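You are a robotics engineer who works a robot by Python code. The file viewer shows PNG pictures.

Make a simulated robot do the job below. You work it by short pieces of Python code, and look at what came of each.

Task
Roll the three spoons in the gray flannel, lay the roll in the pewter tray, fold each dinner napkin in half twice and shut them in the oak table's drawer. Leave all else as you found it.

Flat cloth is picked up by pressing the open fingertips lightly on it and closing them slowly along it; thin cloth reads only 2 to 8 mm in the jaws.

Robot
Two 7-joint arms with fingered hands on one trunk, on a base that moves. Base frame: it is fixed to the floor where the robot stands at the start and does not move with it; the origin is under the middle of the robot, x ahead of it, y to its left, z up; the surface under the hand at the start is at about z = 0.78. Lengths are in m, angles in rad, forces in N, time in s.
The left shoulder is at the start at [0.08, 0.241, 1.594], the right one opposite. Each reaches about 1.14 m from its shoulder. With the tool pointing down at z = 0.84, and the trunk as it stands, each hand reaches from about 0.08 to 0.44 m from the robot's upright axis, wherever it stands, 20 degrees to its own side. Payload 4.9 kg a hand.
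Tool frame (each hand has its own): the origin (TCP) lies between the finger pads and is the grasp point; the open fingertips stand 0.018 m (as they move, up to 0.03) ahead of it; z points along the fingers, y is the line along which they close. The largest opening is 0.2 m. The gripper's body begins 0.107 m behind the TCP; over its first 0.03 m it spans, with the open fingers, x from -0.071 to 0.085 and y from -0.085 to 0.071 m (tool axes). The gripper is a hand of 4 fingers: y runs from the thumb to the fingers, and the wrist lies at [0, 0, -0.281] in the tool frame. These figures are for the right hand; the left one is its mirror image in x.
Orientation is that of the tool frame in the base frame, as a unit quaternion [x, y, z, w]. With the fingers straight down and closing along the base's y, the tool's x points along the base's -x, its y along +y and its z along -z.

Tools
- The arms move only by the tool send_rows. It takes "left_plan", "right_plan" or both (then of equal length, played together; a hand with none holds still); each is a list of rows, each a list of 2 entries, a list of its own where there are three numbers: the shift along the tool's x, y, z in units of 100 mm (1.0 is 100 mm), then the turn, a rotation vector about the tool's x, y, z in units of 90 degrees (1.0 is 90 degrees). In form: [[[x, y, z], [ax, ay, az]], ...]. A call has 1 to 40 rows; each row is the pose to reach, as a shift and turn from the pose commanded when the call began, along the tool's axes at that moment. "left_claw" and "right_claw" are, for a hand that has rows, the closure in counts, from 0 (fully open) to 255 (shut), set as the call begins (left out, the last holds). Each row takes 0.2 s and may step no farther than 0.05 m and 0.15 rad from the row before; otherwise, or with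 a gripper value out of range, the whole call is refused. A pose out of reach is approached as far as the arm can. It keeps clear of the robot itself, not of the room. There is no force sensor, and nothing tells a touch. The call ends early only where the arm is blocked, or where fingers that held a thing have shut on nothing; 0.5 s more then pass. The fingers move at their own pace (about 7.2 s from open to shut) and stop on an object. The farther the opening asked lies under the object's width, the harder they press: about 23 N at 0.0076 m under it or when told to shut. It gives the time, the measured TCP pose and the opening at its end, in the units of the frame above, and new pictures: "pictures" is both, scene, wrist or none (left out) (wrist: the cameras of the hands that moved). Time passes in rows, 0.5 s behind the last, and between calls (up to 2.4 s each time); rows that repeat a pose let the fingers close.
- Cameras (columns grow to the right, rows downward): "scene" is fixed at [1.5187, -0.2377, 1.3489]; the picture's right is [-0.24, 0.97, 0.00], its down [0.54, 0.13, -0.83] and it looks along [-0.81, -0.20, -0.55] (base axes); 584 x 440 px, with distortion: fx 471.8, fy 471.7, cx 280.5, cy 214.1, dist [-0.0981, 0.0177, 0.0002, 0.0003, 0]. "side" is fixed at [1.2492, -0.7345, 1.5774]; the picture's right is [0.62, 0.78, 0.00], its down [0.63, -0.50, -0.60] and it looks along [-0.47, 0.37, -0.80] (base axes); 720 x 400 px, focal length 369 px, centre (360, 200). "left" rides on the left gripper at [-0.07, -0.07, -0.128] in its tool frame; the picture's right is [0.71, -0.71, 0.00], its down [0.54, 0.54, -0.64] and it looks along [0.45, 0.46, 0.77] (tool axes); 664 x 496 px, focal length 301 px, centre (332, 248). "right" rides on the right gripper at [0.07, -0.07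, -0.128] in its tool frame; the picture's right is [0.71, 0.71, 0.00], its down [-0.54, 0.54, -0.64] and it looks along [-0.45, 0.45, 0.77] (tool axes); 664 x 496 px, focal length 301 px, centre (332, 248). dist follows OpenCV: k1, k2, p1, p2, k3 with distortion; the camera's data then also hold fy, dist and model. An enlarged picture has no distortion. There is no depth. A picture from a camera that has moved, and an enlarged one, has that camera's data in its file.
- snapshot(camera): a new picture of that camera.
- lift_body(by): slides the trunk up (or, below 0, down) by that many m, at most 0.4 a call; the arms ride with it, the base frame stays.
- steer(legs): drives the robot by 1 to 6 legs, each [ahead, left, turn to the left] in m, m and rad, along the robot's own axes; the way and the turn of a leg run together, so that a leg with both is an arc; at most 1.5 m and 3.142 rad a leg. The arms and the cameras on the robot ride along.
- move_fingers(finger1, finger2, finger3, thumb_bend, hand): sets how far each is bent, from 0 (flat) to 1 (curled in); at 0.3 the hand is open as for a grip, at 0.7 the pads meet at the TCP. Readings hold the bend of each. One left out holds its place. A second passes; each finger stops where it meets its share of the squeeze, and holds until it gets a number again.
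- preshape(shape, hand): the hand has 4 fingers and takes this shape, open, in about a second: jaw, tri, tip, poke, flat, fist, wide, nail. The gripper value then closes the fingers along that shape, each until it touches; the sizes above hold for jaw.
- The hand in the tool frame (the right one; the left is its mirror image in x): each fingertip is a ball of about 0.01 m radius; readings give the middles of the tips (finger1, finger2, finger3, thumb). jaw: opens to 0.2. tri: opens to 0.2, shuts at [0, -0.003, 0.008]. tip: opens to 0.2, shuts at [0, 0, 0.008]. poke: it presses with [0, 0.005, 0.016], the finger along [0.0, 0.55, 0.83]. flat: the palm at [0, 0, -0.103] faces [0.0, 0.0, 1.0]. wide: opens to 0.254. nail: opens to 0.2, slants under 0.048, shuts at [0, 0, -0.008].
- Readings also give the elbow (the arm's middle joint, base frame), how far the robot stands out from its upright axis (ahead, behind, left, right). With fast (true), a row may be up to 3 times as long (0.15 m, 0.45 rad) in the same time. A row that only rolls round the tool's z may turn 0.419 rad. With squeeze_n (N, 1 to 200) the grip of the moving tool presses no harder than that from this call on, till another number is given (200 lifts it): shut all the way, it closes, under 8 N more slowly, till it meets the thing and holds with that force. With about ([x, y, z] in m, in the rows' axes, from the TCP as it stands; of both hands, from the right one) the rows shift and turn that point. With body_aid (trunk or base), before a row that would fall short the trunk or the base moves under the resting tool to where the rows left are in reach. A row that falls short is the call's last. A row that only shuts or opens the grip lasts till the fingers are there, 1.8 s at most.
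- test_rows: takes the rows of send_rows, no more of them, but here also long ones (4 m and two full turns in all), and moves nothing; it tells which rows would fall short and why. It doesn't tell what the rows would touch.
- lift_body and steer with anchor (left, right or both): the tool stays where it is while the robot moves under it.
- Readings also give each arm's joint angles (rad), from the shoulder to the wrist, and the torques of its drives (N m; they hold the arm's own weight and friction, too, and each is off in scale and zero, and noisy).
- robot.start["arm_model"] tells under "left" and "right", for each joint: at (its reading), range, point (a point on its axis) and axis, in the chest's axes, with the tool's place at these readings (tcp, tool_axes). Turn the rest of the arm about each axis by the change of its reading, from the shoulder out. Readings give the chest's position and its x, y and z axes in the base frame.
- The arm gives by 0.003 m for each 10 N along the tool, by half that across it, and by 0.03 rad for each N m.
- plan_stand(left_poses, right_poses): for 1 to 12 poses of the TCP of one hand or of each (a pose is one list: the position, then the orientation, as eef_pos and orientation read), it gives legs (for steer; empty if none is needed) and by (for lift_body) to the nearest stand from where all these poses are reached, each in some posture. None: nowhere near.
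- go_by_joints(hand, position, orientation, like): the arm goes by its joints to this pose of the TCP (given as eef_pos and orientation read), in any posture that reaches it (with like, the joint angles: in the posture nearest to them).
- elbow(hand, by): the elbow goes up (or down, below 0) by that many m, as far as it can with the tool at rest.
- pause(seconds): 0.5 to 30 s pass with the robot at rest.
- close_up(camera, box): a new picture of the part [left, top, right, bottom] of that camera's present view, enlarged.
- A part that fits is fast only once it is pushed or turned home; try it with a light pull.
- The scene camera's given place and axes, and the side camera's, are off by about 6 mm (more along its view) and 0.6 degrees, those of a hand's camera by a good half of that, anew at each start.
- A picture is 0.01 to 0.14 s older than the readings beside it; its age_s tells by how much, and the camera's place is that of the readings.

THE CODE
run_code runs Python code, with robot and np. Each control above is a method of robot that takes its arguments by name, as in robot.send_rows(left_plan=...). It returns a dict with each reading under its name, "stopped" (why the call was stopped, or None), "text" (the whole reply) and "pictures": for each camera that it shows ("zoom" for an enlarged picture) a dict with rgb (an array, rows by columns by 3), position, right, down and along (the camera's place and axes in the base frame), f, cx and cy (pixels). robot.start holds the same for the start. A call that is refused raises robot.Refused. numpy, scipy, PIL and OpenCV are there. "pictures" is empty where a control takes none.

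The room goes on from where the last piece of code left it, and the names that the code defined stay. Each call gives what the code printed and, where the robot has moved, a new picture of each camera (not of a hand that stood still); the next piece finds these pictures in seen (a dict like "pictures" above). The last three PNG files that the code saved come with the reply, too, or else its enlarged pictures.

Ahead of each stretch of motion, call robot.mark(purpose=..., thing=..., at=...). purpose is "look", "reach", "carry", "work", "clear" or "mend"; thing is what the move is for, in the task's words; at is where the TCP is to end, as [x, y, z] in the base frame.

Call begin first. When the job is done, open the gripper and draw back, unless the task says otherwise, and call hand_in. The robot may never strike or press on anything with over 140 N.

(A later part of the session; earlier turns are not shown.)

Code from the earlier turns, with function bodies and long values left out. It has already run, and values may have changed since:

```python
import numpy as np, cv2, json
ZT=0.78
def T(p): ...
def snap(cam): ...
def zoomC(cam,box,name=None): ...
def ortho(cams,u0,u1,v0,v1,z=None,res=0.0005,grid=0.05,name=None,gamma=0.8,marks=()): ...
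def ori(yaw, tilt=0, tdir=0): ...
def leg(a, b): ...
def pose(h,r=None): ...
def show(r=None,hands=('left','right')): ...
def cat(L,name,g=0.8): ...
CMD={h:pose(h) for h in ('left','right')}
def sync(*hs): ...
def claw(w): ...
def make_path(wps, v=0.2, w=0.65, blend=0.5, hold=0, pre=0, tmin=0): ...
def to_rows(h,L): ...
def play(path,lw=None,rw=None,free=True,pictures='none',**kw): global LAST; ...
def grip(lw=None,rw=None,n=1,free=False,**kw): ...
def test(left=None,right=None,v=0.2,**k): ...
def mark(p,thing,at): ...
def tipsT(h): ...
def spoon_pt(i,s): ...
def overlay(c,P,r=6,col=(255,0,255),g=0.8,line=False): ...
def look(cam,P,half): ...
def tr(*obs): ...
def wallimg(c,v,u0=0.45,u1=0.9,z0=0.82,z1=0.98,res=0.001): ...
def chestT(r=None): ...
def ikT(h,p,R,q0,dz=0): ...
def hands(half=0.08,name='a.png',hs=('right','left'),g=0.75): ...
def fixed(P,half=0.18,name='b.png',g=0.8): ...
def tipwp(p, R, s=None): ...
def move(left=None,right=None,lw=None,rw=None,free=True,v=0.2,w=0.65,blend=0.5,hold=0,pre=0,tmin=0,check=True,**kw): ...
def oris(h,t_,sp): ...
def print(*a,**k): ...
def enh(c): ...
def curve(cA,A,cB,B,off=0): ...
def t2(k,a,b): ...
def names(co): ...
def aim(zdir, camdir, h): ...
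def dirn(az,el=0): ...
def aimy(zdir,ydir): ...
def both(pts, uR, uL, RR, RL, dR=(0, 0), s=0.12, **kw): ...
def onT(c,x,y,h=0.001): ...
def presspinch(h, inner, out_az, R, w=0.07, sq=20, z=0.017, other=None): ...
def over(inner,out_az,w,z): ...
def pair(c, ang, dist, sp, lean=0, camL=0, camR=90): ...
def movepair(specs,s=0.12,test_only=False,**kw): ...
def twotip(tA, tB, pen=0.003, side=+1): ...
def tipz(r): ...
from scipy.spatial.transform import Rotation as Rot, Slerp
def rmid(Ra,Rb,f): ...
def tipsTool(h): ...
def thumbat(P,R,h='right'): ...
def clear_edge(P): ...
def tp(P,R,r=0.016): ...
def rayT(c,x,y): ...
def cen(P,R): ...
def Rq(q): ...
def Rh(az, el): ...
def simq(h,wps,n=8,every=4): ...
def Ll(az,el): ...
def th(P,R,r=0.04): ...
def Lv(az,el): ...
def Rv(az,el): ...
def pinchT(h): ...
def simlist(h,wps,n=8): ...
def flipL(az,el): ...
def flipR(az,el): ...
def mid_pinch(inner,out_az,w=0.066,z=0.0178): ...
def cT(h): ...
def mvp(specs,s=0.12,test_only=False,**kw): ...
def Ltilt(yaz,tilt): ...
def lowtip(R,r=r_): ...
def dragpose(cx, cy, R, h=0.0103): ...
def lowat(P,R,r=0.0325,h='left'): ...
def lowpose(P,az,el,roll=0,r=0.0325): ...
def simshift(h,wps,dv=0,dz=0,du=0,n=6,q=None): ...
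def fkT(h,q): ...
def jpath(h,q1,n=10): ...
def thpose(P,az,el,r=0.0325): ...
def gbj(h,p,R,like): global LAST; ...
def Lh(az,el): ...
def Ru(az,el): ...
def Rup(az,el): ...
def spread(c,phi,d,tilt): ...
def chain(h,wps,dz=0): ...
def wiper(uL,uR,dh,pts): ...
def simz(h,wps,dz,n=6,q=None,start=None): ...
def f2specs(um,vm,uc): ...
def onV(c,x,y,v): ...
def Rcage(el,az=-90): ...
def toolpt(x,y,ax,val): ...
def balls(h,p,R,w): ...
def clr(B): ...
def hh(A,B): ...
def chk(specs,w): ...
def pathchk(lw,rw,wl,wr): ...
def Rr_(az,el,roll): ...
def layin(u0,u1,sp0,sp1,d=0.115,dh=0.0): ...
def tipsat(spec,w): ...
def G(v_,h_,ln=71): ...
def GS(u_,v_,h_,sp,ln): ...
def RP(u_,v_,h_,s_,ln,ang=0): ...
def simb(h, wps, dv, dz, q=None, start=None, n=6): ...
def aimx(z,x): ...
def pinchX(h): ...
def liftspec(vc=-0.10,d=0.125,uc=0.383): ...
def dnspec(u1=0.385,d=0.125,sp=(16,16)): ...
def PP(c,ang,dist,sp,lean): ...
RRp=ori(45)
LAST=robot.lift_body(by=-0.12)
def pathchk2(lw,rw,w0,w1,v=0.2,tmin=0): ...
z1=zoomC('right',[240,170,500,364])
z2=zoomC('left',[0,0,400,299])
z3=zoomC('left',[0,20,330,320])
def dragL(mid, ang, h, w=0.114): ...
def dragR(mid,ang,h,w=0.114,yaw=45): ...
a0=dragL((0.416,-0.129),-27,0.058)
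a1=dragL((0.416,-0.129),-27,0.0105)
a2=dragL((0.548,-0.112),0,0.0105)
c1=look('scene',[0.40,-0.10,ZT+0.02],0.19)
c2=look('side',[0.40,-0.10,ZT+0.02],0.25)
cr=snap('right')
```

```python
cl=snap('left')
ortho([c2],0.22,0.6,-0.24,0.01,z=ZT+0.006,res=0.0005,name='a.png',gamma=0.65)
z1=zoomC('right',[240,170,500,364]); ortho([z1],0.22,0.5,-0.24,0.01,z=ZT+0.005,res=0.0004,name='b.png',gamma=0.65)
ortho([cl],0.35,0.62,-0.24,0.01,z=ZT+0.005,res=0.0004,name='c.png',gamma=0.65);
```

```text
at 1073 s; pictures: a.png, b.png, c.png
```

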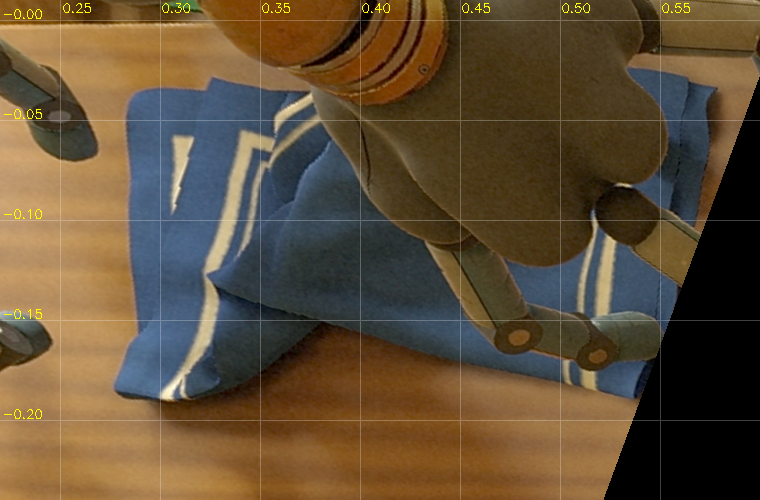

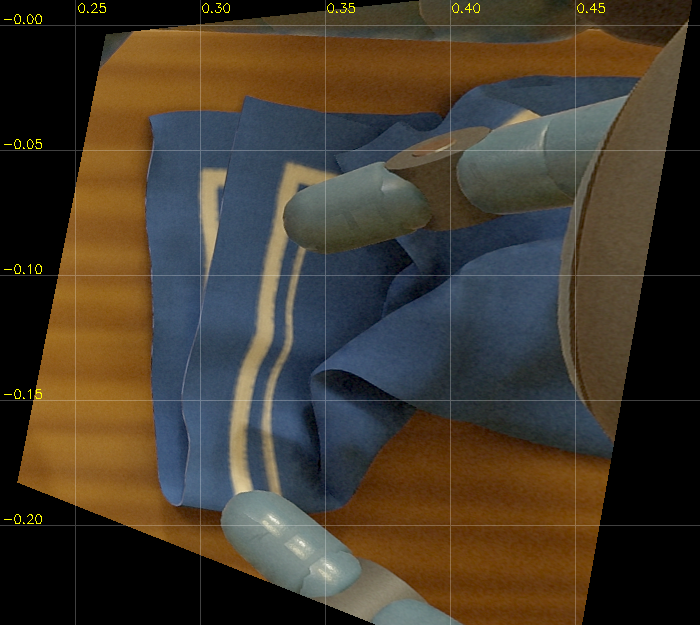

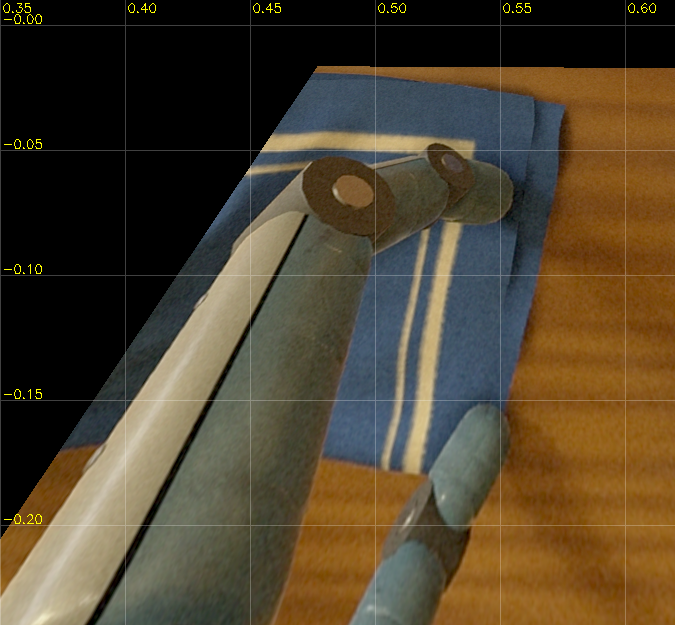

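```python
b0=dragR((0.317,-0.116),169,0.04); b1=dragR((0.317,-0.116),169,0.0105); b2=dragR((0.238,-0.112),180,0.0105)
a3=dragL((0.547,-0.112),5,0.0105)
for a in (b1,b2): print(np.round(a[0]+np.array(tipsTool('right'))@a[1].T-[0,0,ZT],4))
t_=test(right=[b0,b1,b2]); assert 'every row is in reach' in t_['text']
mark('mend','blue dinner napkin: smooth it out by its right end',b2[0])
r=move(right=[b0,(b1[0],b1[1],0.06)],v=0.12)
r=move(left=[a3],right=[b2],v=0.05)
show()
c1=look('scene',[0.40,-0.10,ZT+0.02],0.19); c2=look('side',[0.40,-0.10,ZT+0.02],0.25)
cat([c1['rgb'],c2['rgb']],'a.png',0.7)
```

```text
[[ 0.2338 -0.0519  0.0182]
 [ 0.3262 -0.0697  0.0107]
 [ 0.3076 -0.1616  0.0097]
 [ 0.2163 -0.1445  0.0183]]
[[ 0.1441 -0.0649  0.0182]
 [ 0.2382 -0.0648  0.0107]
 [ 0.2374 -0.1586  0.0097]
 [ 0.1446 -0.1592  0.0183]]
TEST 7 every row is in reach
right fingertips at the last pose, as now bent (base frame): [[0.47, -0.087, 0.798], [0.559, -0.117, 0.79], [0.528, -0.206, 0.79], [0.44, -0.176, 0.798]]
rows 7 err mm/deg {'right': ([0.4, 0.5, 2.0], np.float64(0.3))} w {'right': 0.1132}
rows 11 err mm/deg {'left': ([0.0, -0.5, 2.0], np.float64(0.6)), 'right': ([0.4, -0.6, 1.3], np.float64(0.8))} w {'left': 0.1138, 'right': 0.1132}
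t 1077.6 stopped None base [ 0.363  0.615 -1.57 ] chest z 1.3176
left [ 0.5934 -0.1084  0.8038] y [-0.64 -0.77 -0.05] z [ 0.08  0.   -1.  ] w 0.1138 jaw q [ 0.58  1.58 -2.13  1.52  1.56 -1.08  0.24] elb [0.82 0.14 1.3 ]
right [ 0.1919 -0.1126  0.8031] y [ 0.71  0.71 -0.05] z [-0.07  0.   -1.  ] w 0.1132 jaw q [ 0.44  0.67 -0.89  1.5   0.47 -1.94 -1.85] elb [0.03 0.25 0.98]
a.png [(443, 584), (400, 720)]
at 1078 s; pictures: scene, right, left, side, a.png
```

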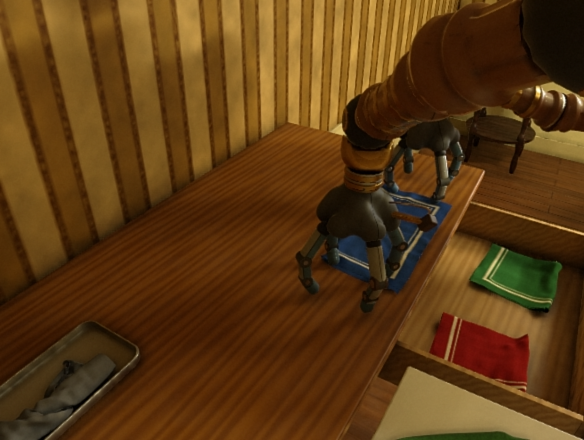

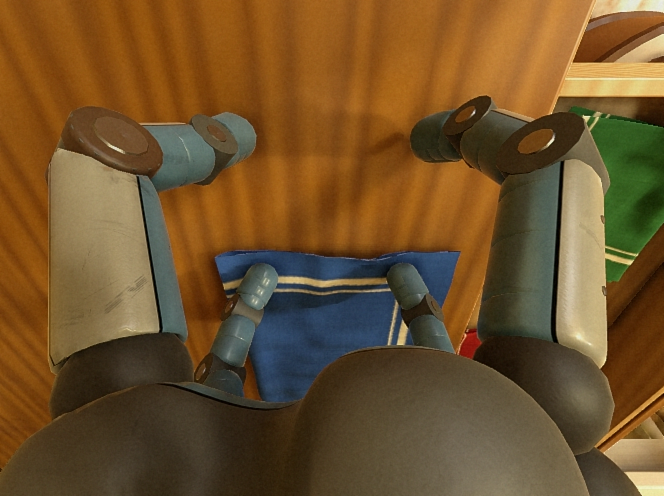

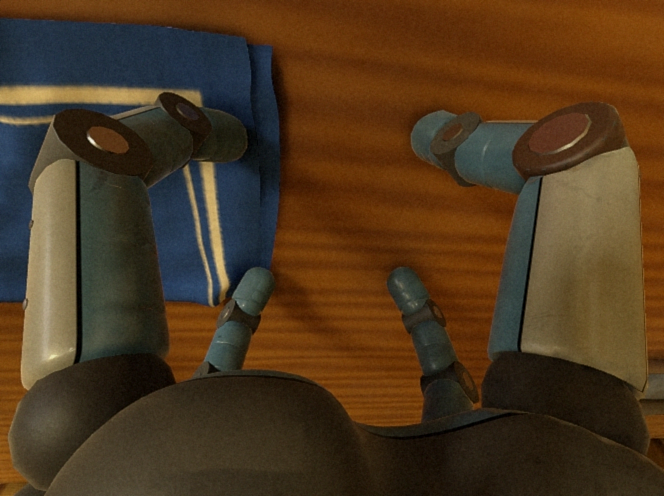

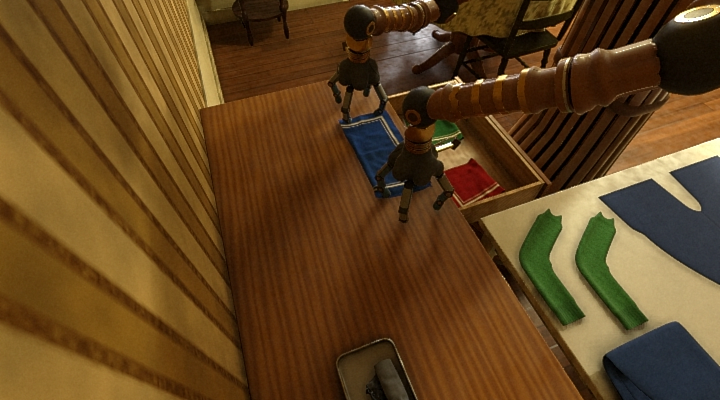

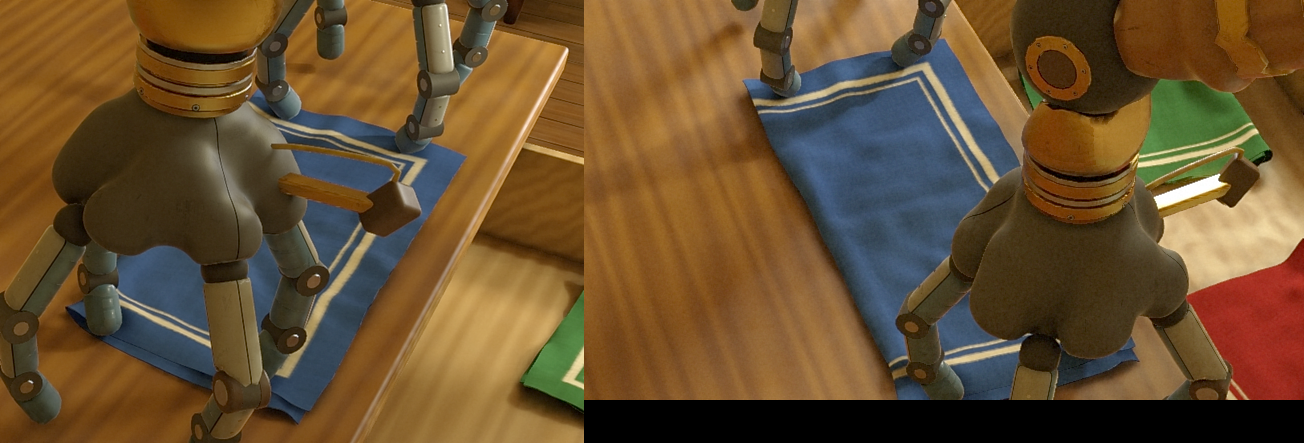

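```python
cl=snap('left'); cr=snap('right')
ortho([c1],0.19,0.6,-0.22,0.02,z=ZT+0.004,res=0.0006,name='a.png',gamma=0.65); ortho([c2],0.19,0.6,-0.22,0.02,z=ZT+0.004,res=0.0006,name='b.png',gamma=0.65)
print('C1');onT(cl,247,36,0.005); print('C3');onT(cl,272,44,0.003); print('C2');onT(cr,461,251,0.005); print('E4');onT(cr,215,256,0.005)
print('hem');onT(c1,380,290,0.004); onT(c1,420,230,0.004); onT(c1,340,370,0.004)
```

```text
C1
[ 0.5542 -0.0271]
C3
[ 0.5637 -0.0292]
C2
[ 0.2195 -0.0276]
E4
[ 0.2239 -0.1902]
hem
[ 0.4193 -0.0281]
[ 0.3392 -0.0261]
[ 0.5085 -0.0236]
at 1078 s; pictures: a.png, b.png
```

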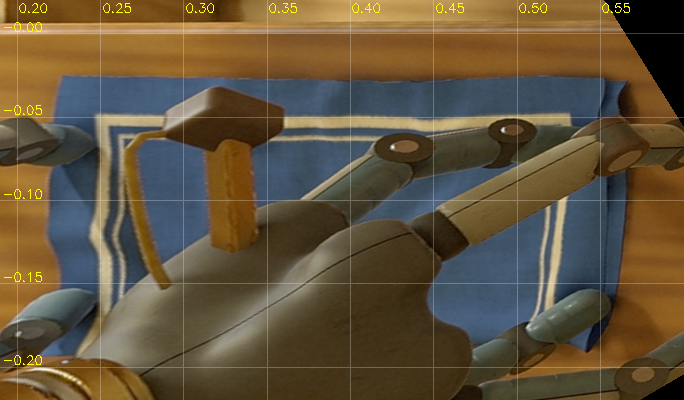

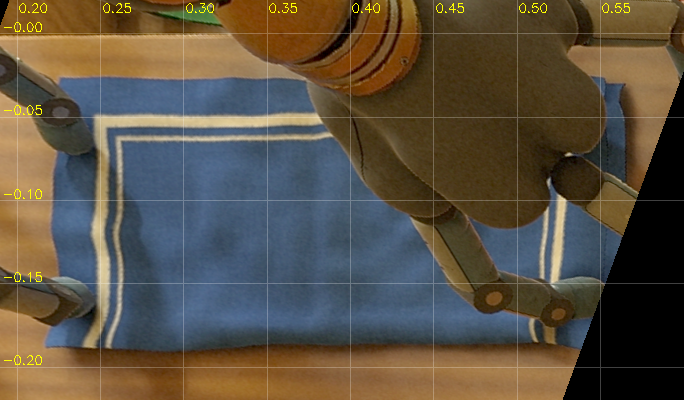

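```python
def PP(c,ang,dist,sp,lean): return pair(c,ang,dist,sp,lean,camL=-45,camR=90)
def LP(u_,v_,h_,el): return pair([u_,v_,ZT+h_],90,0.0,(90-el,0),0,camL=-45)[0]
a4=dragL((0.547,-0.057),5,0.0105); b3=dragR((0.238,-0.057),180,0.0105)
p0=LP(0.3935,0.065,0.014,22); p1=LP(0.3935,0.009,0.012,22)
print(np.round(p1[1],2))
lw=[a4,(a4[0]+[0,0,0.05],a4[1]),(np.array([0.50,0.06,ZT+0.075]),rmid(a4[1],p0[1],0.55)),p0,p1]
lift=[([0.389,-0.055,ZT+0.04],87,0.135,(62,6),0),([0.389,-0.055,ZT+0.09],87,0.137,(55,12),0),([0.389,-0.055,ZT+0.15],75,0.138,(50,15),0),([0.387,-0.06,ZT+0.205],35,0.138,(46,16),3),([0.385,-0.06,ZT+0.205],0,0.138,(45,16),8)]
o,e=simz('left',lw+[PP(*x)[0] for x in lift],0); print(e); print(o)
dn=[([0.385,v_,ZT+h_],0,0.138,(45,16),ln) for v_,h_,ln in [(0.026,0.2,10),(0.026,0.06,10),(0.034,0.032,11),(0.072,0.006,13),(0.118,-0.036,15),(0.155,-0.064,16),(0.18,-0.075,16)]]
o2,e=simb('left',[PP(*x)[0] for x in dn],0.13,0,q=o[-1,:7],start=(PP(*lift[-1])[0][0]+[0,0.13,0],PP(*lift[-1])[0][1])); print(e); print(o2)
def chk2(specs,wl,wr):
    for x in specs:
        L=PP(*x); A=balls('left',*L[0],wl); B=balls('right',*L[1],wr)
        f_=lambda d:{k:round(v*1000) for k,v in d.items() if v<0.03}
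        print(np.round(np.array(x[0])-[0,0,ZT],3),x[3],x[4],'L',f_(clr(A)),'R',f_(clr(B)),'hh',round(hh(A,B)*1000))
chk2(lift+dn,[0.004,0.045,0.004,0.045],0.004)
for p in (p0,p1): print({k:round(v*1000) for k,v in clr(balls('left',*p,0.06)).items() if v<0.05})
```

```text
[[-0.   -1.   -0.  ]
 [-0.37  0.   -0.93]
 [ 0.93  0.   -0.37]]
0.0005
[[ 0.63  1.61 -2.16  1.68  1.5  -1.06  0.36  0.84  0.15  1.31]
 [ 0.65  1.68 -2.11  1.73  1.56 -1.1   0.36  0.85  0.16  1.35]
 [ 0.39  1.67 -2.37  2.32  0.56 -1.46  1.11  0.75  0.11  1.33]
 [ 0.15  1.27 -2.53  2.08 -0.07 -1.92  0.88  0.65  0.12  1.15]
 [ 0.17  1.32 -2.52  2.   -0.05 -1.79  0.87  0.66  0.11  1.17]
 [ 0.22  1.42 -2.48  2.12  0.02 -1.69  0.82  0.68  0.1   1.22]
 [ 0.28  1.55 -2.36  2.24  0.19 -1.6   0.75  0.71  0.1   1.28]
 [ 0.42  1.78 -2.33  2.38  0.22 -1.29  0.63  0.76  0.12  1.38]
 [ 0.72  2.06 -2.33  2.25 -0.2  -0.31  0.42  0.86  0.21  1.5 ]
 [ 0.84  1.82 -2.1   1.85 -0.51  0.45  0.09  0.91  0.22  1.41]]
0.0002
[[ 0.79  1.77 -2.09  1.73 -0.51  0.5   0.06  0.9   0.2   1.39]
 [ 0.74  1.53 -2.18  1.57 -0.58  0.45 -0.06  0.88  0.19  1.28]
 [ 0.75  1.49 -2.2   1.57 -0.61  0.42 -0.09  0.89  0.19  1.26]
 [ 0.79  1.47 -2.25  1.66 -0.65  0.31 -0.12  0.9   0.2   1.24]
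 [ 0.83  1.41 -2.33  1.72 -0.71  0.19 -0.16  0.91  0.22  1.22]
 [ 0.86  1.37 -2.39  1.76 -0.74  0.11 -0.2   0.92  0.23  1.2 ]
 [ 0.88  1.36 -2.43  1.8  -0.76  0.06 -0.21  0.92  0.24  1.19]]
[ 0.389 -0.055  0.04 ] (62, 6) 0 L {'top': 22} R {'top': 28} hh 86
[ 0.389 -0.055  0.09 ] (55, 12) 0 L {} R {} hh 90
[ 0.389 -0.055  0.15 ] (50, 15) 0 L {} R {} hh 91
[ 0.387 -0.06   0.205] (46, 16) 3 L {} R {} hh 89
[ 0.385 -0.06   0.205] (45, 16) 8 L {} R {} hh 89
[0.385 0.026 0.2  ] (45, 16) 10 L {} R {} hh 89
[0.385 0.026 0.06 ] (45, 16) 10 L {} R {} hh 89
[0.385 0.034 0.032] (45, 16) 11 L {'top': 26} R {'top': 28} hh 89
[0.385 0.072 0.006] (45, 16) 13 L {'top': 27} R {} hh 89
[ 0.385  0.118 -0.036] (45, 16) 15 L {} R {} hh 89
[ 0.385  0.155 -0.064] (45, 16) 16 L {'w+': 25} R {} hh 89
[ 0.385  0.18  -0.075] (45, 16) 16 L {'w+': 17, 'front': 12, 'floor': 19} R {'floor': 23} hh 89
{'front': 45}
{'top': 3}
at 1078 s; pictures: none, as the robot has not moved
```

```python
mark('work','blue dinner napkin: slide the hem over the table edge',a4[0])
r=move(left=[a4],right=[b3],v=0.05)
show()
c1=look('scene',[0.40,-0.04,ZT+0.0],0.17); c2=look('side',[0.40,-0.06,ZT+0.0],0.25)
cat([c1['rgb'],c2['rgb']],'a.png',0.7)
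```

```text
rows 9 err mm/deg {'left': ([0.0, -1.6, 1.7], np.float64(0.9)), 'right': ([-0.8, -0.9, 1.9], np.float64(0.5))} w {'left': 0.1135, 'right': 0.1135}
t 1079.9 stopped None base [ 0.363  0.615 -1.57 ] chest z 1.3189
left [ 0.5933 -0.0545  0.8035] y [-0.63 -0.78 -0.06] z [ 0.08  0.01 -1.  ] w 0.1135 jaw q [ 0.63  1.62 -2.16  1.69  1.5  -1.05  0.39] elb [0.84 0.16 1.32]
right [ 0.1907 -0.0579  0.8037] y [ 0.71  0.7  -0.05] z [-0.08  0.   -1.  ] w 0.1135 jaw q [ 0.54  0.57 -0.97  1.68  0.43 -2.02 -1.82] elb [0.02 0.29 0.96]
a.png [(443, 584), (400, 720)]
at 1080 s; pictures: scene, right, left, side, a.png
```

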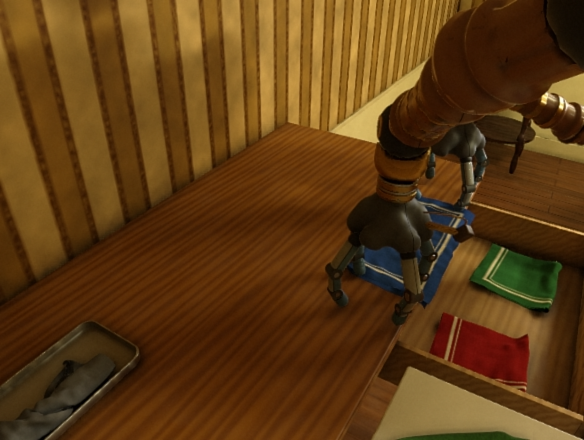

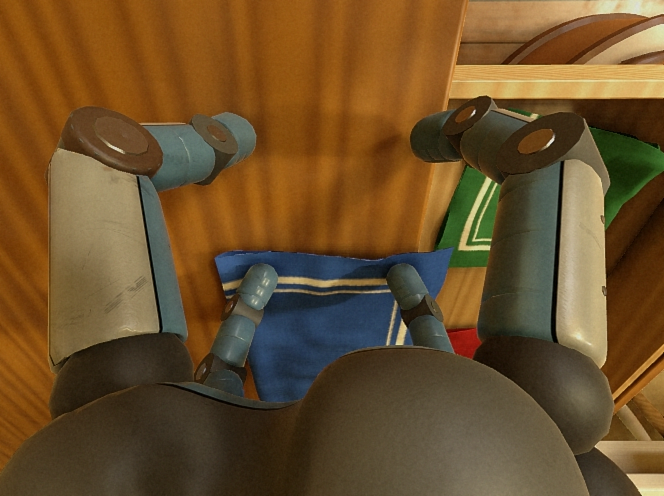

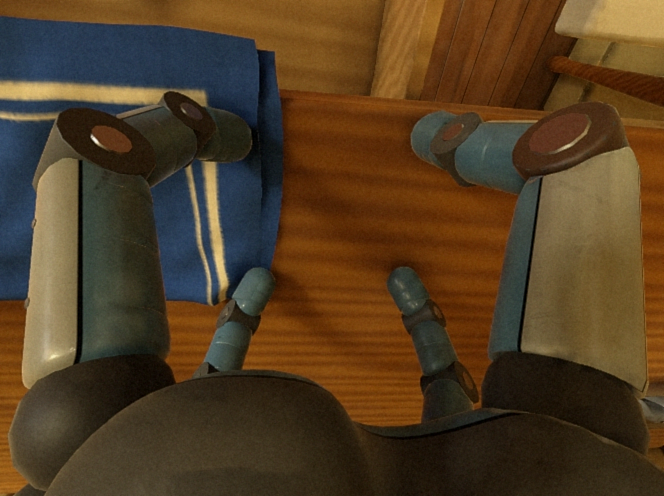

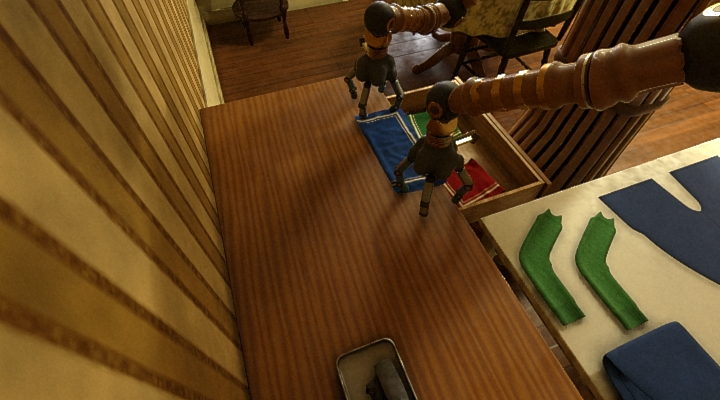

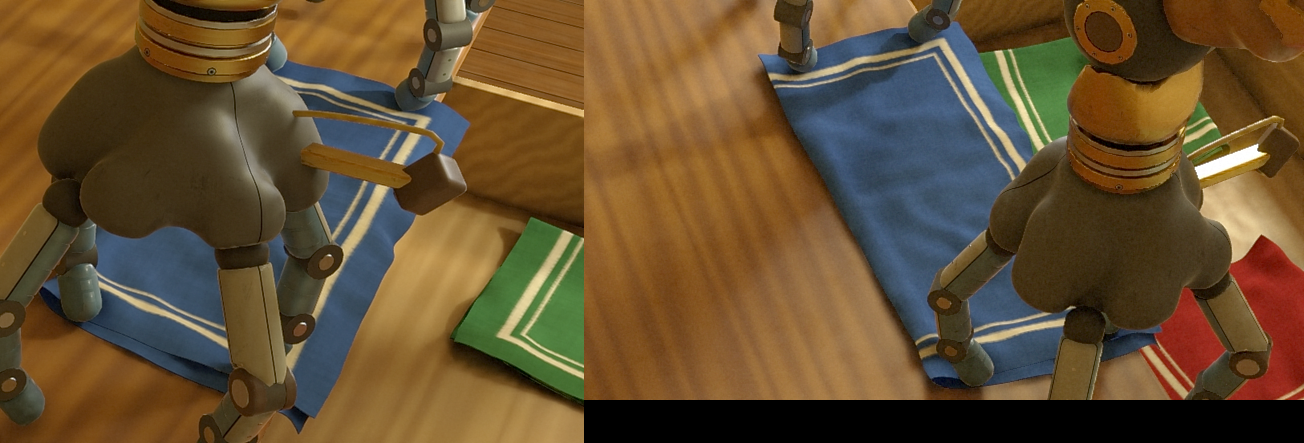

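```python
sR,eR=mid_pinch((0.386,-0.116),-90)
lw=[(a4[0]+[0,0,0.04],a4[1]),(np.array([0.51,0.06,ZT+0.08]),rmid(a4[1],p0[1],0.55)),p0]
rw=[(b3[0]+[0,-0.01,0.035],b3[1]),(np.array([0.28,-0.125,ZT+0.07]),RRp),(sR+[0,0,0.04],RRp)]
m=pathchk2(lw,rw,0.114,0.062); t_=test(left=lw,right=rw)
assert m>0.02 and 'every row is in reach' in t_['text']
mark('reach','blue dinner napkin: both ends of the midline',p1[0])
r=move(left=lw,right=rw,lw=0.06,rw=0.066,v=0.18)
show(); print(np.round(np.array(tipsT('left'))-[0,0,ZT],4))
c1=look('scene',[0.40,0.0,ZT+0.0],0.14); c2=look('side',[0.40,-0.04,ZT+0.0],0.25)
cat([c1['rgb'],c2['rgb']],'a.png',0.7)
```

```text
N 15 {'L top': (10, 0), 'R top': (9, 0)}
TEST 15 every row is in reach
left fingertips at the last pose, as now bent (base frame): [[0.761, -0.016, 0.721], [0.687, -0.017, 0.78], [0.741, -0.062, 0.843], [0.814, -0.06, 0.784]]
right fingertips at the last pose, as now bent (base frame): [[0.645, -0.18, 0.821], [0.734, -0.209, 0.819], [0.705, -0.299, 0.819], [0.616, -0.269, 0.822]]
rows 15 err mm/deg {'left': ([3.3, 4.8, -11.0], np.float64(1.7)), 'right': ([2.0, 1.8, -9.1], np.float64(1.7))} w {'left': 0.0595, 'right': 0.0642}
t 1083.9 stopped None base [ 0.363  0.615 -1.57 ] chest z 1.3183
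left [0.3968 0.0772 0.7852] y [-1.    0.01 -0.03] z [ 0.   -0.92 -0.38] w 0.0595 jaw q [ 0.13  1.26 -2.56  2.07 -0.06 -1.94  0.89] elb [0.64 0.12 1.15]
right [ 0.388  -0.1446  0.8279] y [ 0.7   0.71 -0.02] z [-0.03 -0.01 -1.  ] w 0.0642 jaw q [ 0.16  0.95 -1.09  1.23  0.79 -1.74 -1.51] elb [0.1  0.16 1.07]
[[ 0.3981  0.0854 -0.0335]
 [ 0.3569  0.0702  0.002 ]
 [ 0.3957  0.0536  0.0398]
 [ 0.4362  0.0694  0.0043]]
a.png [(443, 584), (400, 720)]
at 1084 s; pictures: scene, right, left, side, a.png
```

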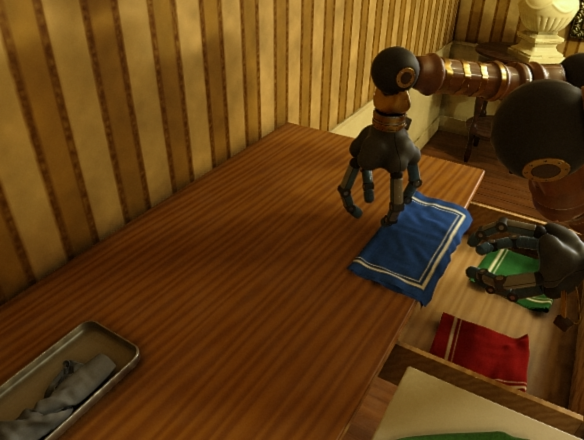

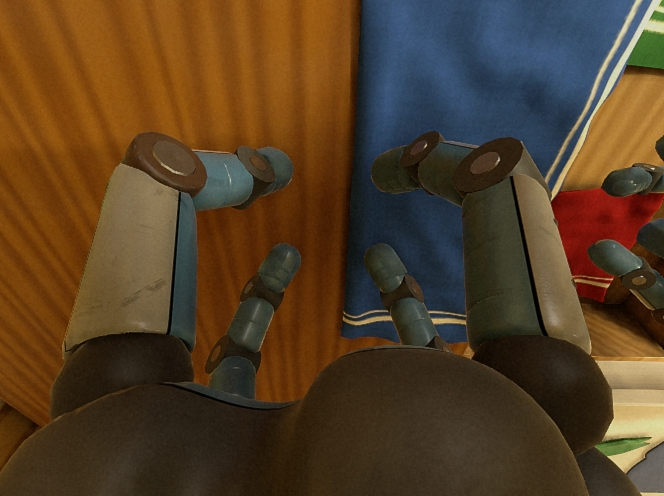

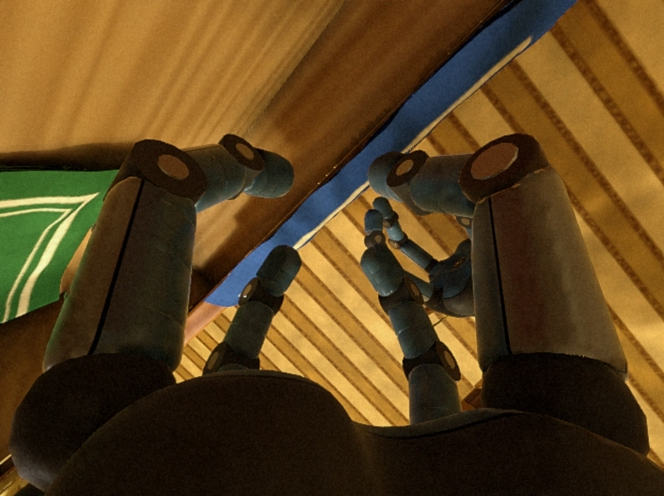

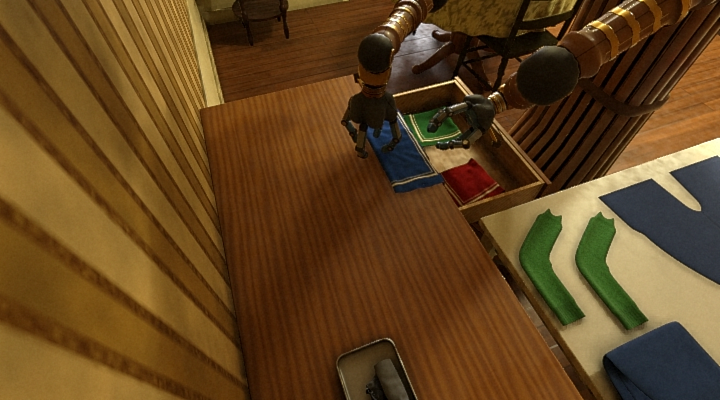

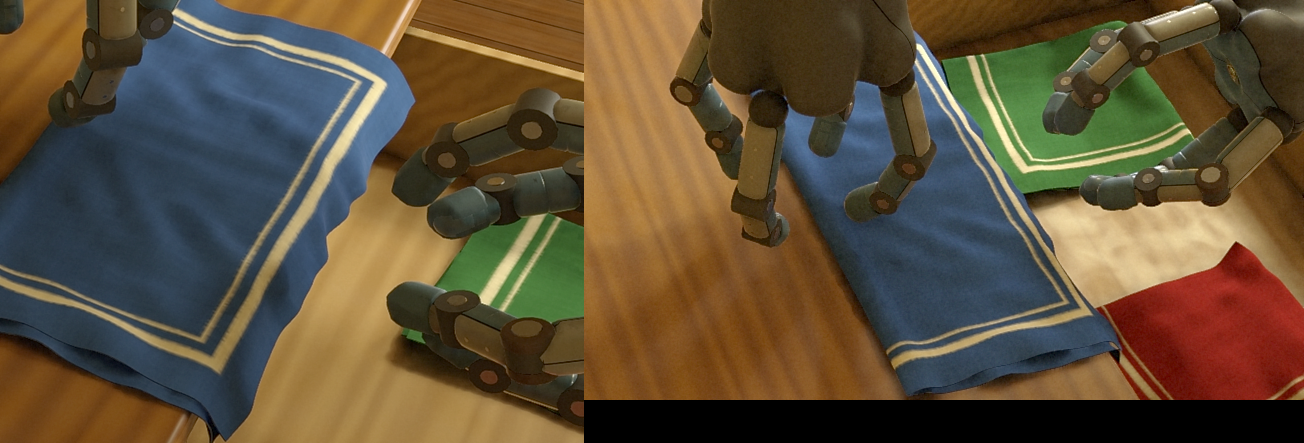

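```python
cl=snap('left'); cr=snap('right')
z=zoomC('left',[200,80,480,290]); cat([z['rgb']],'a.png',0.55)
c1=look('scene',[0.39,0.01,ZT-0.005],0.06); c2=look('side',[0.39,0.01,ZT-0.005],0.09)
cat([c1['rgb'],c2['rgb']],'b.png',0.6)
print(T(cl['position'])-[0,0,ZT]); print(pose('left')[0]-[0,0,ZT], CMD['left'][0])
```

```text
a.png [(496, 664)]
b.png [(443, 584), (400, 720)]
[ 0.46693016  0.2206256  -0.00626714]
[0.39681814 0.07720215 0.00600855] [0.39681814 0.07720215 0.7852    ]
at 1084 s; pictures: a.png, b.png
```

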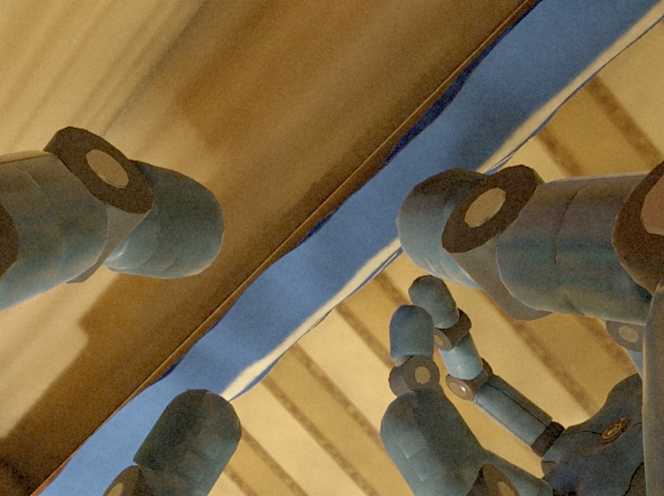

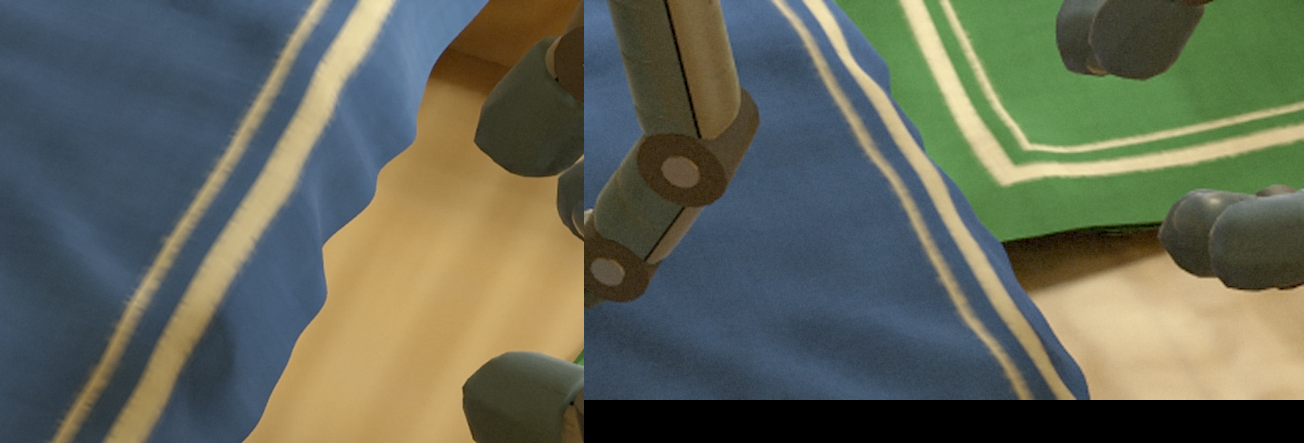

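```python
H=curve(z,[(215,325),(245,290),(270,265),(305,238),(330,212),(360,187),(385,165),(410,143),(445,108)],c1,[(245,440),(275,385),(297,338),(326,296),(323,245),(376,195),(380,170),(416,137),(430,72),(490,0)])
print('top of bend'); 
for xy in [(300,335),(400,253),(480,178)]: print(np.round(onV(z,*xy,0.0),4))
print('table edge low'); 
for xy in [(300,235),(400,135),(200,335)]: print(np.round(onV(z,*xy,0.002),4))
print('fold');onT(cr,352,200,0.004); onT(cr,342,337,0.004)
print(LAST['text'][:1500])
```

```text
(215, 325) [ 0.3534  0.0214 -0.0181] 0.1
(245, 290) [ 0.3678  0.0178 -0.0195] 0.0
(270, 265) [ 0.3799  0.018  -0.0196] 0.1
(305, 238) [ 0.3954  0.022  -0.0177] 0.0
(330, 212) [ 0.4058  0.0211 -0.018 ] 0.1
(360, 187) [ 0.417   0.0209 -0.0174] 0.1
(385, 165) [ 0.4261  0.0211 -0.0169] 0.1
(410, 143) [ 0.4348  0.0213 -0.0165] 0.1
(445, 108) [ 0.447   0.0211 -0.0167] 0.1
top of bend
[0.3629 0.     0.0032]
[0.4075 0.     0.0048]
[0.4398 0.     0.0038]
table edge low
[ 0.3876  0.002  -0.0207]
[ 0.4309  0.002  -0.021 ]
[ 0.335   0.002  -0.0203]
fold
[ 0.3938 -0.1314]
[ 0.5511 -0.1332]
time: 1083.9
left_eef_pos: [0.7534, -0.0315, 0.7852]
left_orientation: [-0.477, 0.68, -0.333, -0.446]
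left_gripper_width: 0.0595
left_shape: jaw
left_bend: [0.58, 0.58, 0.58, 0.58]
left_fingertips: [[-0.0397, -0.0001, 0.0074], [0.0001, 0.04, 0.0079], [0.0403, 0.0, 0.009], [0.0003, -0.0394, 0.008]]
left_joint angles: [0.127, 1.258, -2.559, 2.068, -0.063, -1.939, 0.888]
left_joint torques: [-0.96, 23.78, 8.31, 4.27, -0.98, -1.63, -0.03]
left_elbow: [0.995, -0.067, 1.148]
right_eef_pos: [0.675, -0.2392, 0.8279]
right_orientation: [0.522, 0.853, -0.007, -0.012]
right_gripper_width: 0.0642
right_shape: jaw
right_bend: [0.57, 0.57, 0.57, 0.57]
right_fingertips: [[0.043, -0.0002, 0.0082], [0.0008, 0.0424, 0.0085], [-0.0433, -0.0002, 0.0078], [0.0001, -0.0432, 0.0091]]
right_joint angles: [0.155, 0.949, -1.087, 1.23, 0.789, -1.744, -1.51]
right_joint torques: [1.05, 45.62, 11.17, 6.18, 0.03, -0.19, -0.1]
right_elbow: [0.499, 0.136, 1.074]
left joints allow a turn about the tool's z of: [3.84, -3.142]
right joints allow a turn about the tool's z of: [5.061, -1.571]
trunk travel left (down, up): [-0.336, 0.504]
robot x, y, heading: [0.8907, 0.4899, -1.891]
stands out: [0.83, 0.3, 0.35, 0.35]
chest position: [0.8887, 0.4814, 1.3183]
chest axes: [[-0.3099, -0.9508, -0.0049], [0.9508, -0.3099, -0.0001], [-0.0014, -0.0047, 1.0]]
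at 1084 s; pictures: none, as the robot has not moved
```

```python
c1=look('scene',[0.39,-0.05,ZT],0.19); c2=look('side',[0.39,-0.05,ZT],0.25)
ortho([c1],0.19,0.6,-0.16,0.04,z=ZT+0.004,res=0.0005,name='a.png',gamma=0.65); ortho([c2],0.19,0.6,-0.16,0.04,z=ZT+0.004,res=0.0005,name='b.png',gamma=0.65)
q1=LP(0.3925,0.035,0.016,24); q2=LP(0.3925,-0.008,0.0175,24); q3=LP(0.3925,0.0095,0.013,24)
for p,w_ in ((q1,0.08),(q2,0.09),(q3,0.004)):
    B=balls('left',*p,w_); print({k:round(v*1000,1) for k,v in clr(B).items() if v<0.05}); print(np.round(B[[0,9,18,27],:3],4))
test(left=[q1,q2,q3]);
```

```text
{'top': 25.7}
[[ 0.3925  0.0553 -0.0297]
 [ 0.3425  0.035   0.016 ]
 [ 0.3925  0.0147  0.0617]
 [ 0.4425  0.035   0.016 ]]
{'top': 3.1}
[[ 0.3925  0.0144 -0.0327]
 [ 0.3375 -0.008   0.0175]
 [ 0.3925 -0.0304  0.0677]
 [ 0.4475 -0.008   0.0175]]
{'top': 1.8}
[[0.3925 0.0148 0.0011]
 [0.3795 0.0095 0.013 ]
 [0.3925 0.0042 0.0249]
 [0.4055 0.0095 0.013 ]]
TEST 5 every row is in reach
left fingertips at the last pose, as now bent (base frame): [[0.733, -0.079, 0.756], [0.689, -0.081, 0.792], [0.722, -0.11, 0.828], [0.765, -0.107, 0.792]]
at 1084 s; pictures: scene, side, a.png, b.png
```

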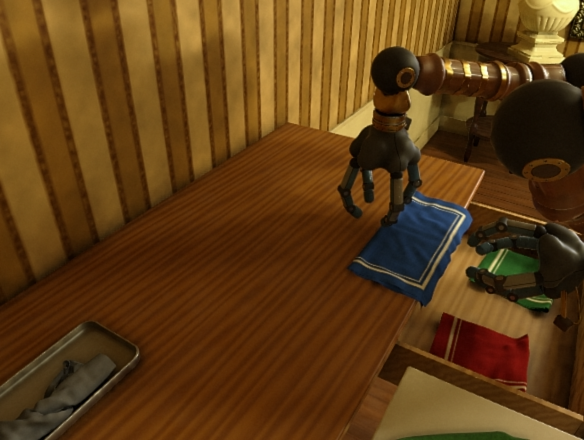

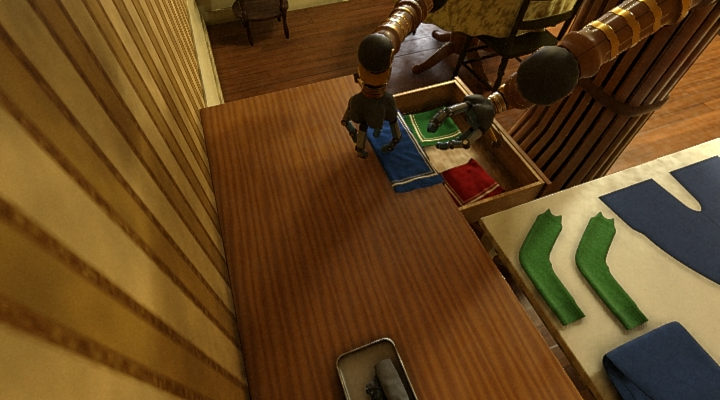

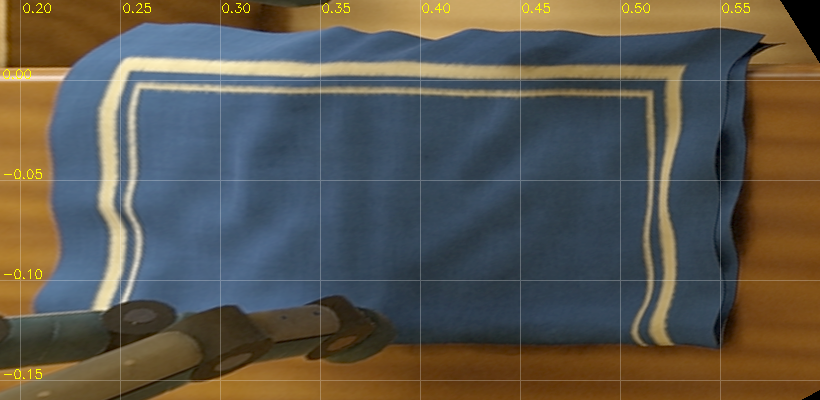

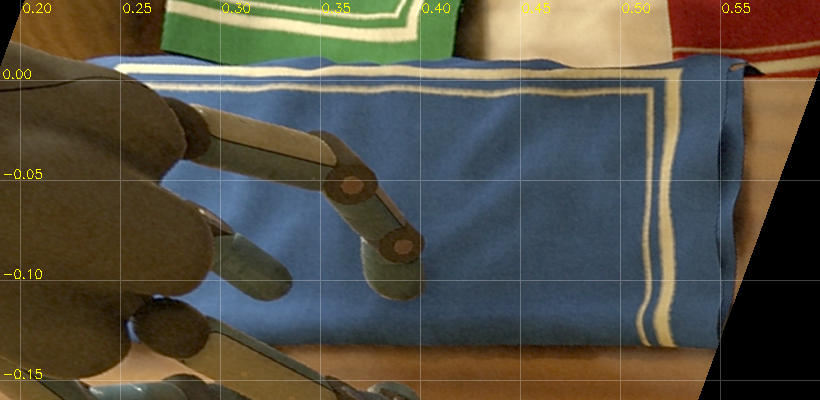

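```python
q1=LP(0.391,0.04,0.015,24); q2=LP(0.391,-0.007,0.0175,24); q3=LP(0.391,0.0095,0.013,24)
mark('reach','blue dinner napkin: hem end of the midline',q2[0])
r=move(left=[q1,q2],lw=0.09,v=0.045)
show(); print(np.round(np.array(tipsT('left'))-[0,0,ZT],4))
c1=look('scene',[0.39,0.01,ZT+0.0],0.09); z=zoomC('left',[150,60,510,330])
cat([c1['rgb'],z['rgb']],'a.png',0.6)
```

```text
rows 12 err mm/deg {'left': ([-0.3, 0.0, -0.3], np.float64(0.3))} w {'left': 0.0883}
t 1086.6 stopped None base [ 0.363  0.615 -1.57 ] chest z 1.3182
left [0.3907 0.0003 0.7996] y [-1.  0. -0.] z [ 0.   -0.91 -0.41] w 0.0883 jaw q [ 0.4   1.18 -2.36  2.01 -0.22 -1.7   0.56] elb [0.74 0.15 1.12]
right [ 0.388  -0.1447  0.828 ] y [ 0.7   0.71 -0.02] z [-0.03 -0.01 -1.  ] w 0.0642 jaw q [ 0.16  0.95 -1.09  1.23  0.79 -1.74 -1.51] elb [0.1  0.16 1.07]
[[ 0.3905  0.0157 -0.0326]
 [ 0.3367 -0.0082  0.0163]
 [ 0.3905 -0.0299  0.0663]
 [ 0.4456 -0.0066  0.0176]]
a.png [(443, 584), (496, 664)]
at 1087 s; pictures: scene, left, side, a.png
```

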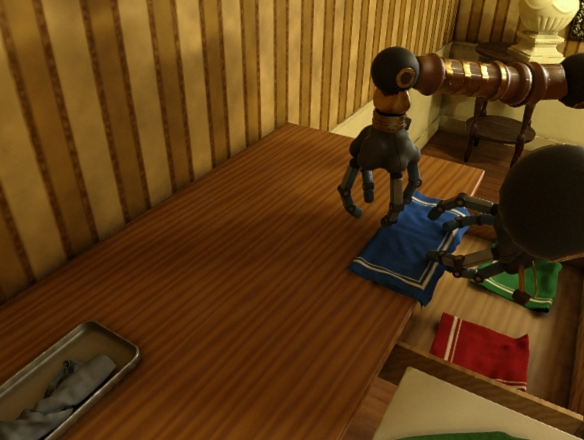

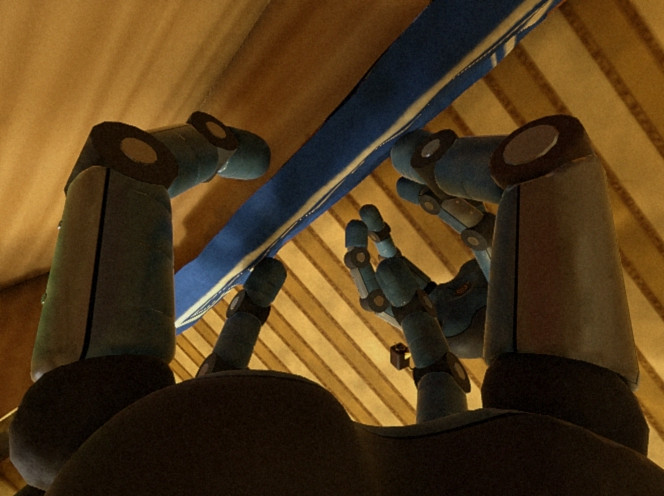

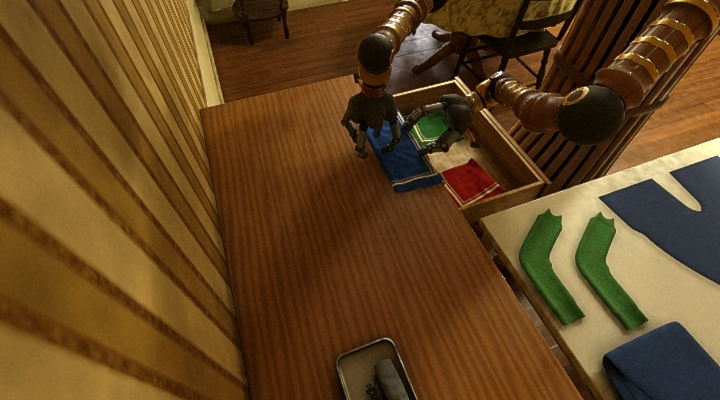

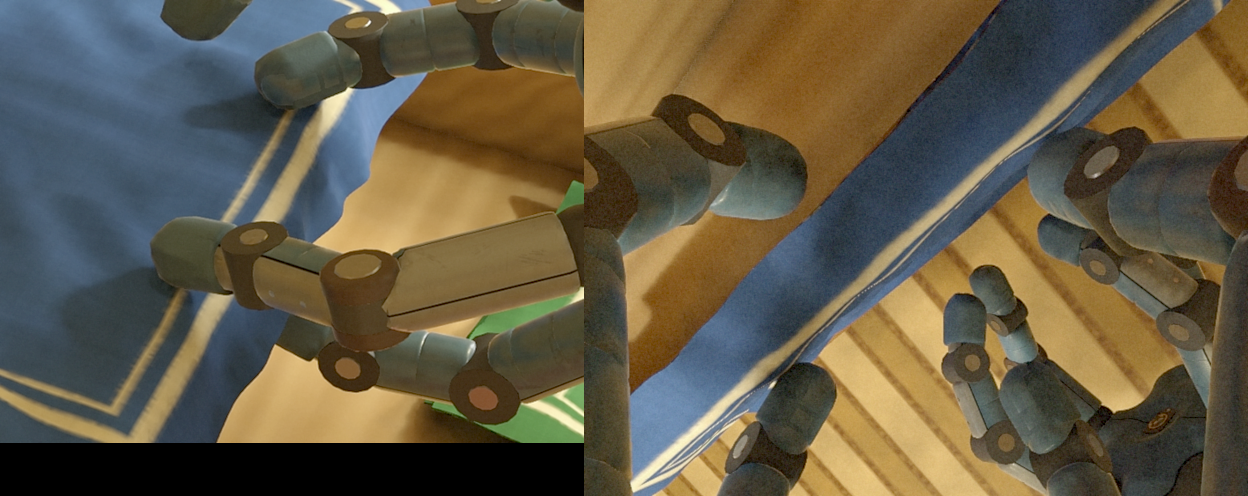

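```python
mark('reach','blue dinner napkin: pinch both layers at the hem',q3[0])
r=move(left=[q3],lw=0,tmin=3.2,hold=2,squeeze_n=20,free=False)
show(); print(np.round(np.array(tipsT('left'))-[0,0,ZT],4))
c1=look('scene',[0.39,0.0,ZT+0.0],0.12); z=zoomC('left',[190,80,490,304])
cat([c1['rgb'],z['rgb']],'a.png',0.6)
cr=snap('right'); cat([cr['rgb']],'b.png',0.7)
```

```text
rows 18 err mm/deg {'left': ([-0.0, -1.5, 2.8], np.float64(0.7))} w {'left': 0.0}
t 1093.4 stopped None base [ 0.363  0.615 -1.57 ] chest z 1.3182
left [0.391  0.0153 0.7982] y [-1.  0.  0.] z [-0.   -0.92 -0.4 ] w 0.0 jaw q [ 0.4   1.16 -2.38  2.02 -0.26 -1.74  0.57] elb [0.73 0.16 1.11]
right [ 0.3882 -0.1446  0.828 ] y [ 0.7   0.71 -0.02] z [-0.03 -0.01 -1.  ] w 0.0642 jaw q [ 0.16  0.95 -1.09  1.23  0.79 -1.74 -1.51] elb [0.1  0.16 1.07]
[[ 0.3923  0.0233 -0.0024]
 [ 0.3863  0.0073  0.0109]
 [ 0.3878  0.0008  0.0226]
 [ 0.3975  0.0042  0.0142]]
a.png [(443, 584), (496, 664)]
b.png [(496, 664)]
at 1093 s; pictures: scene, left, side, a.png, b.png
```

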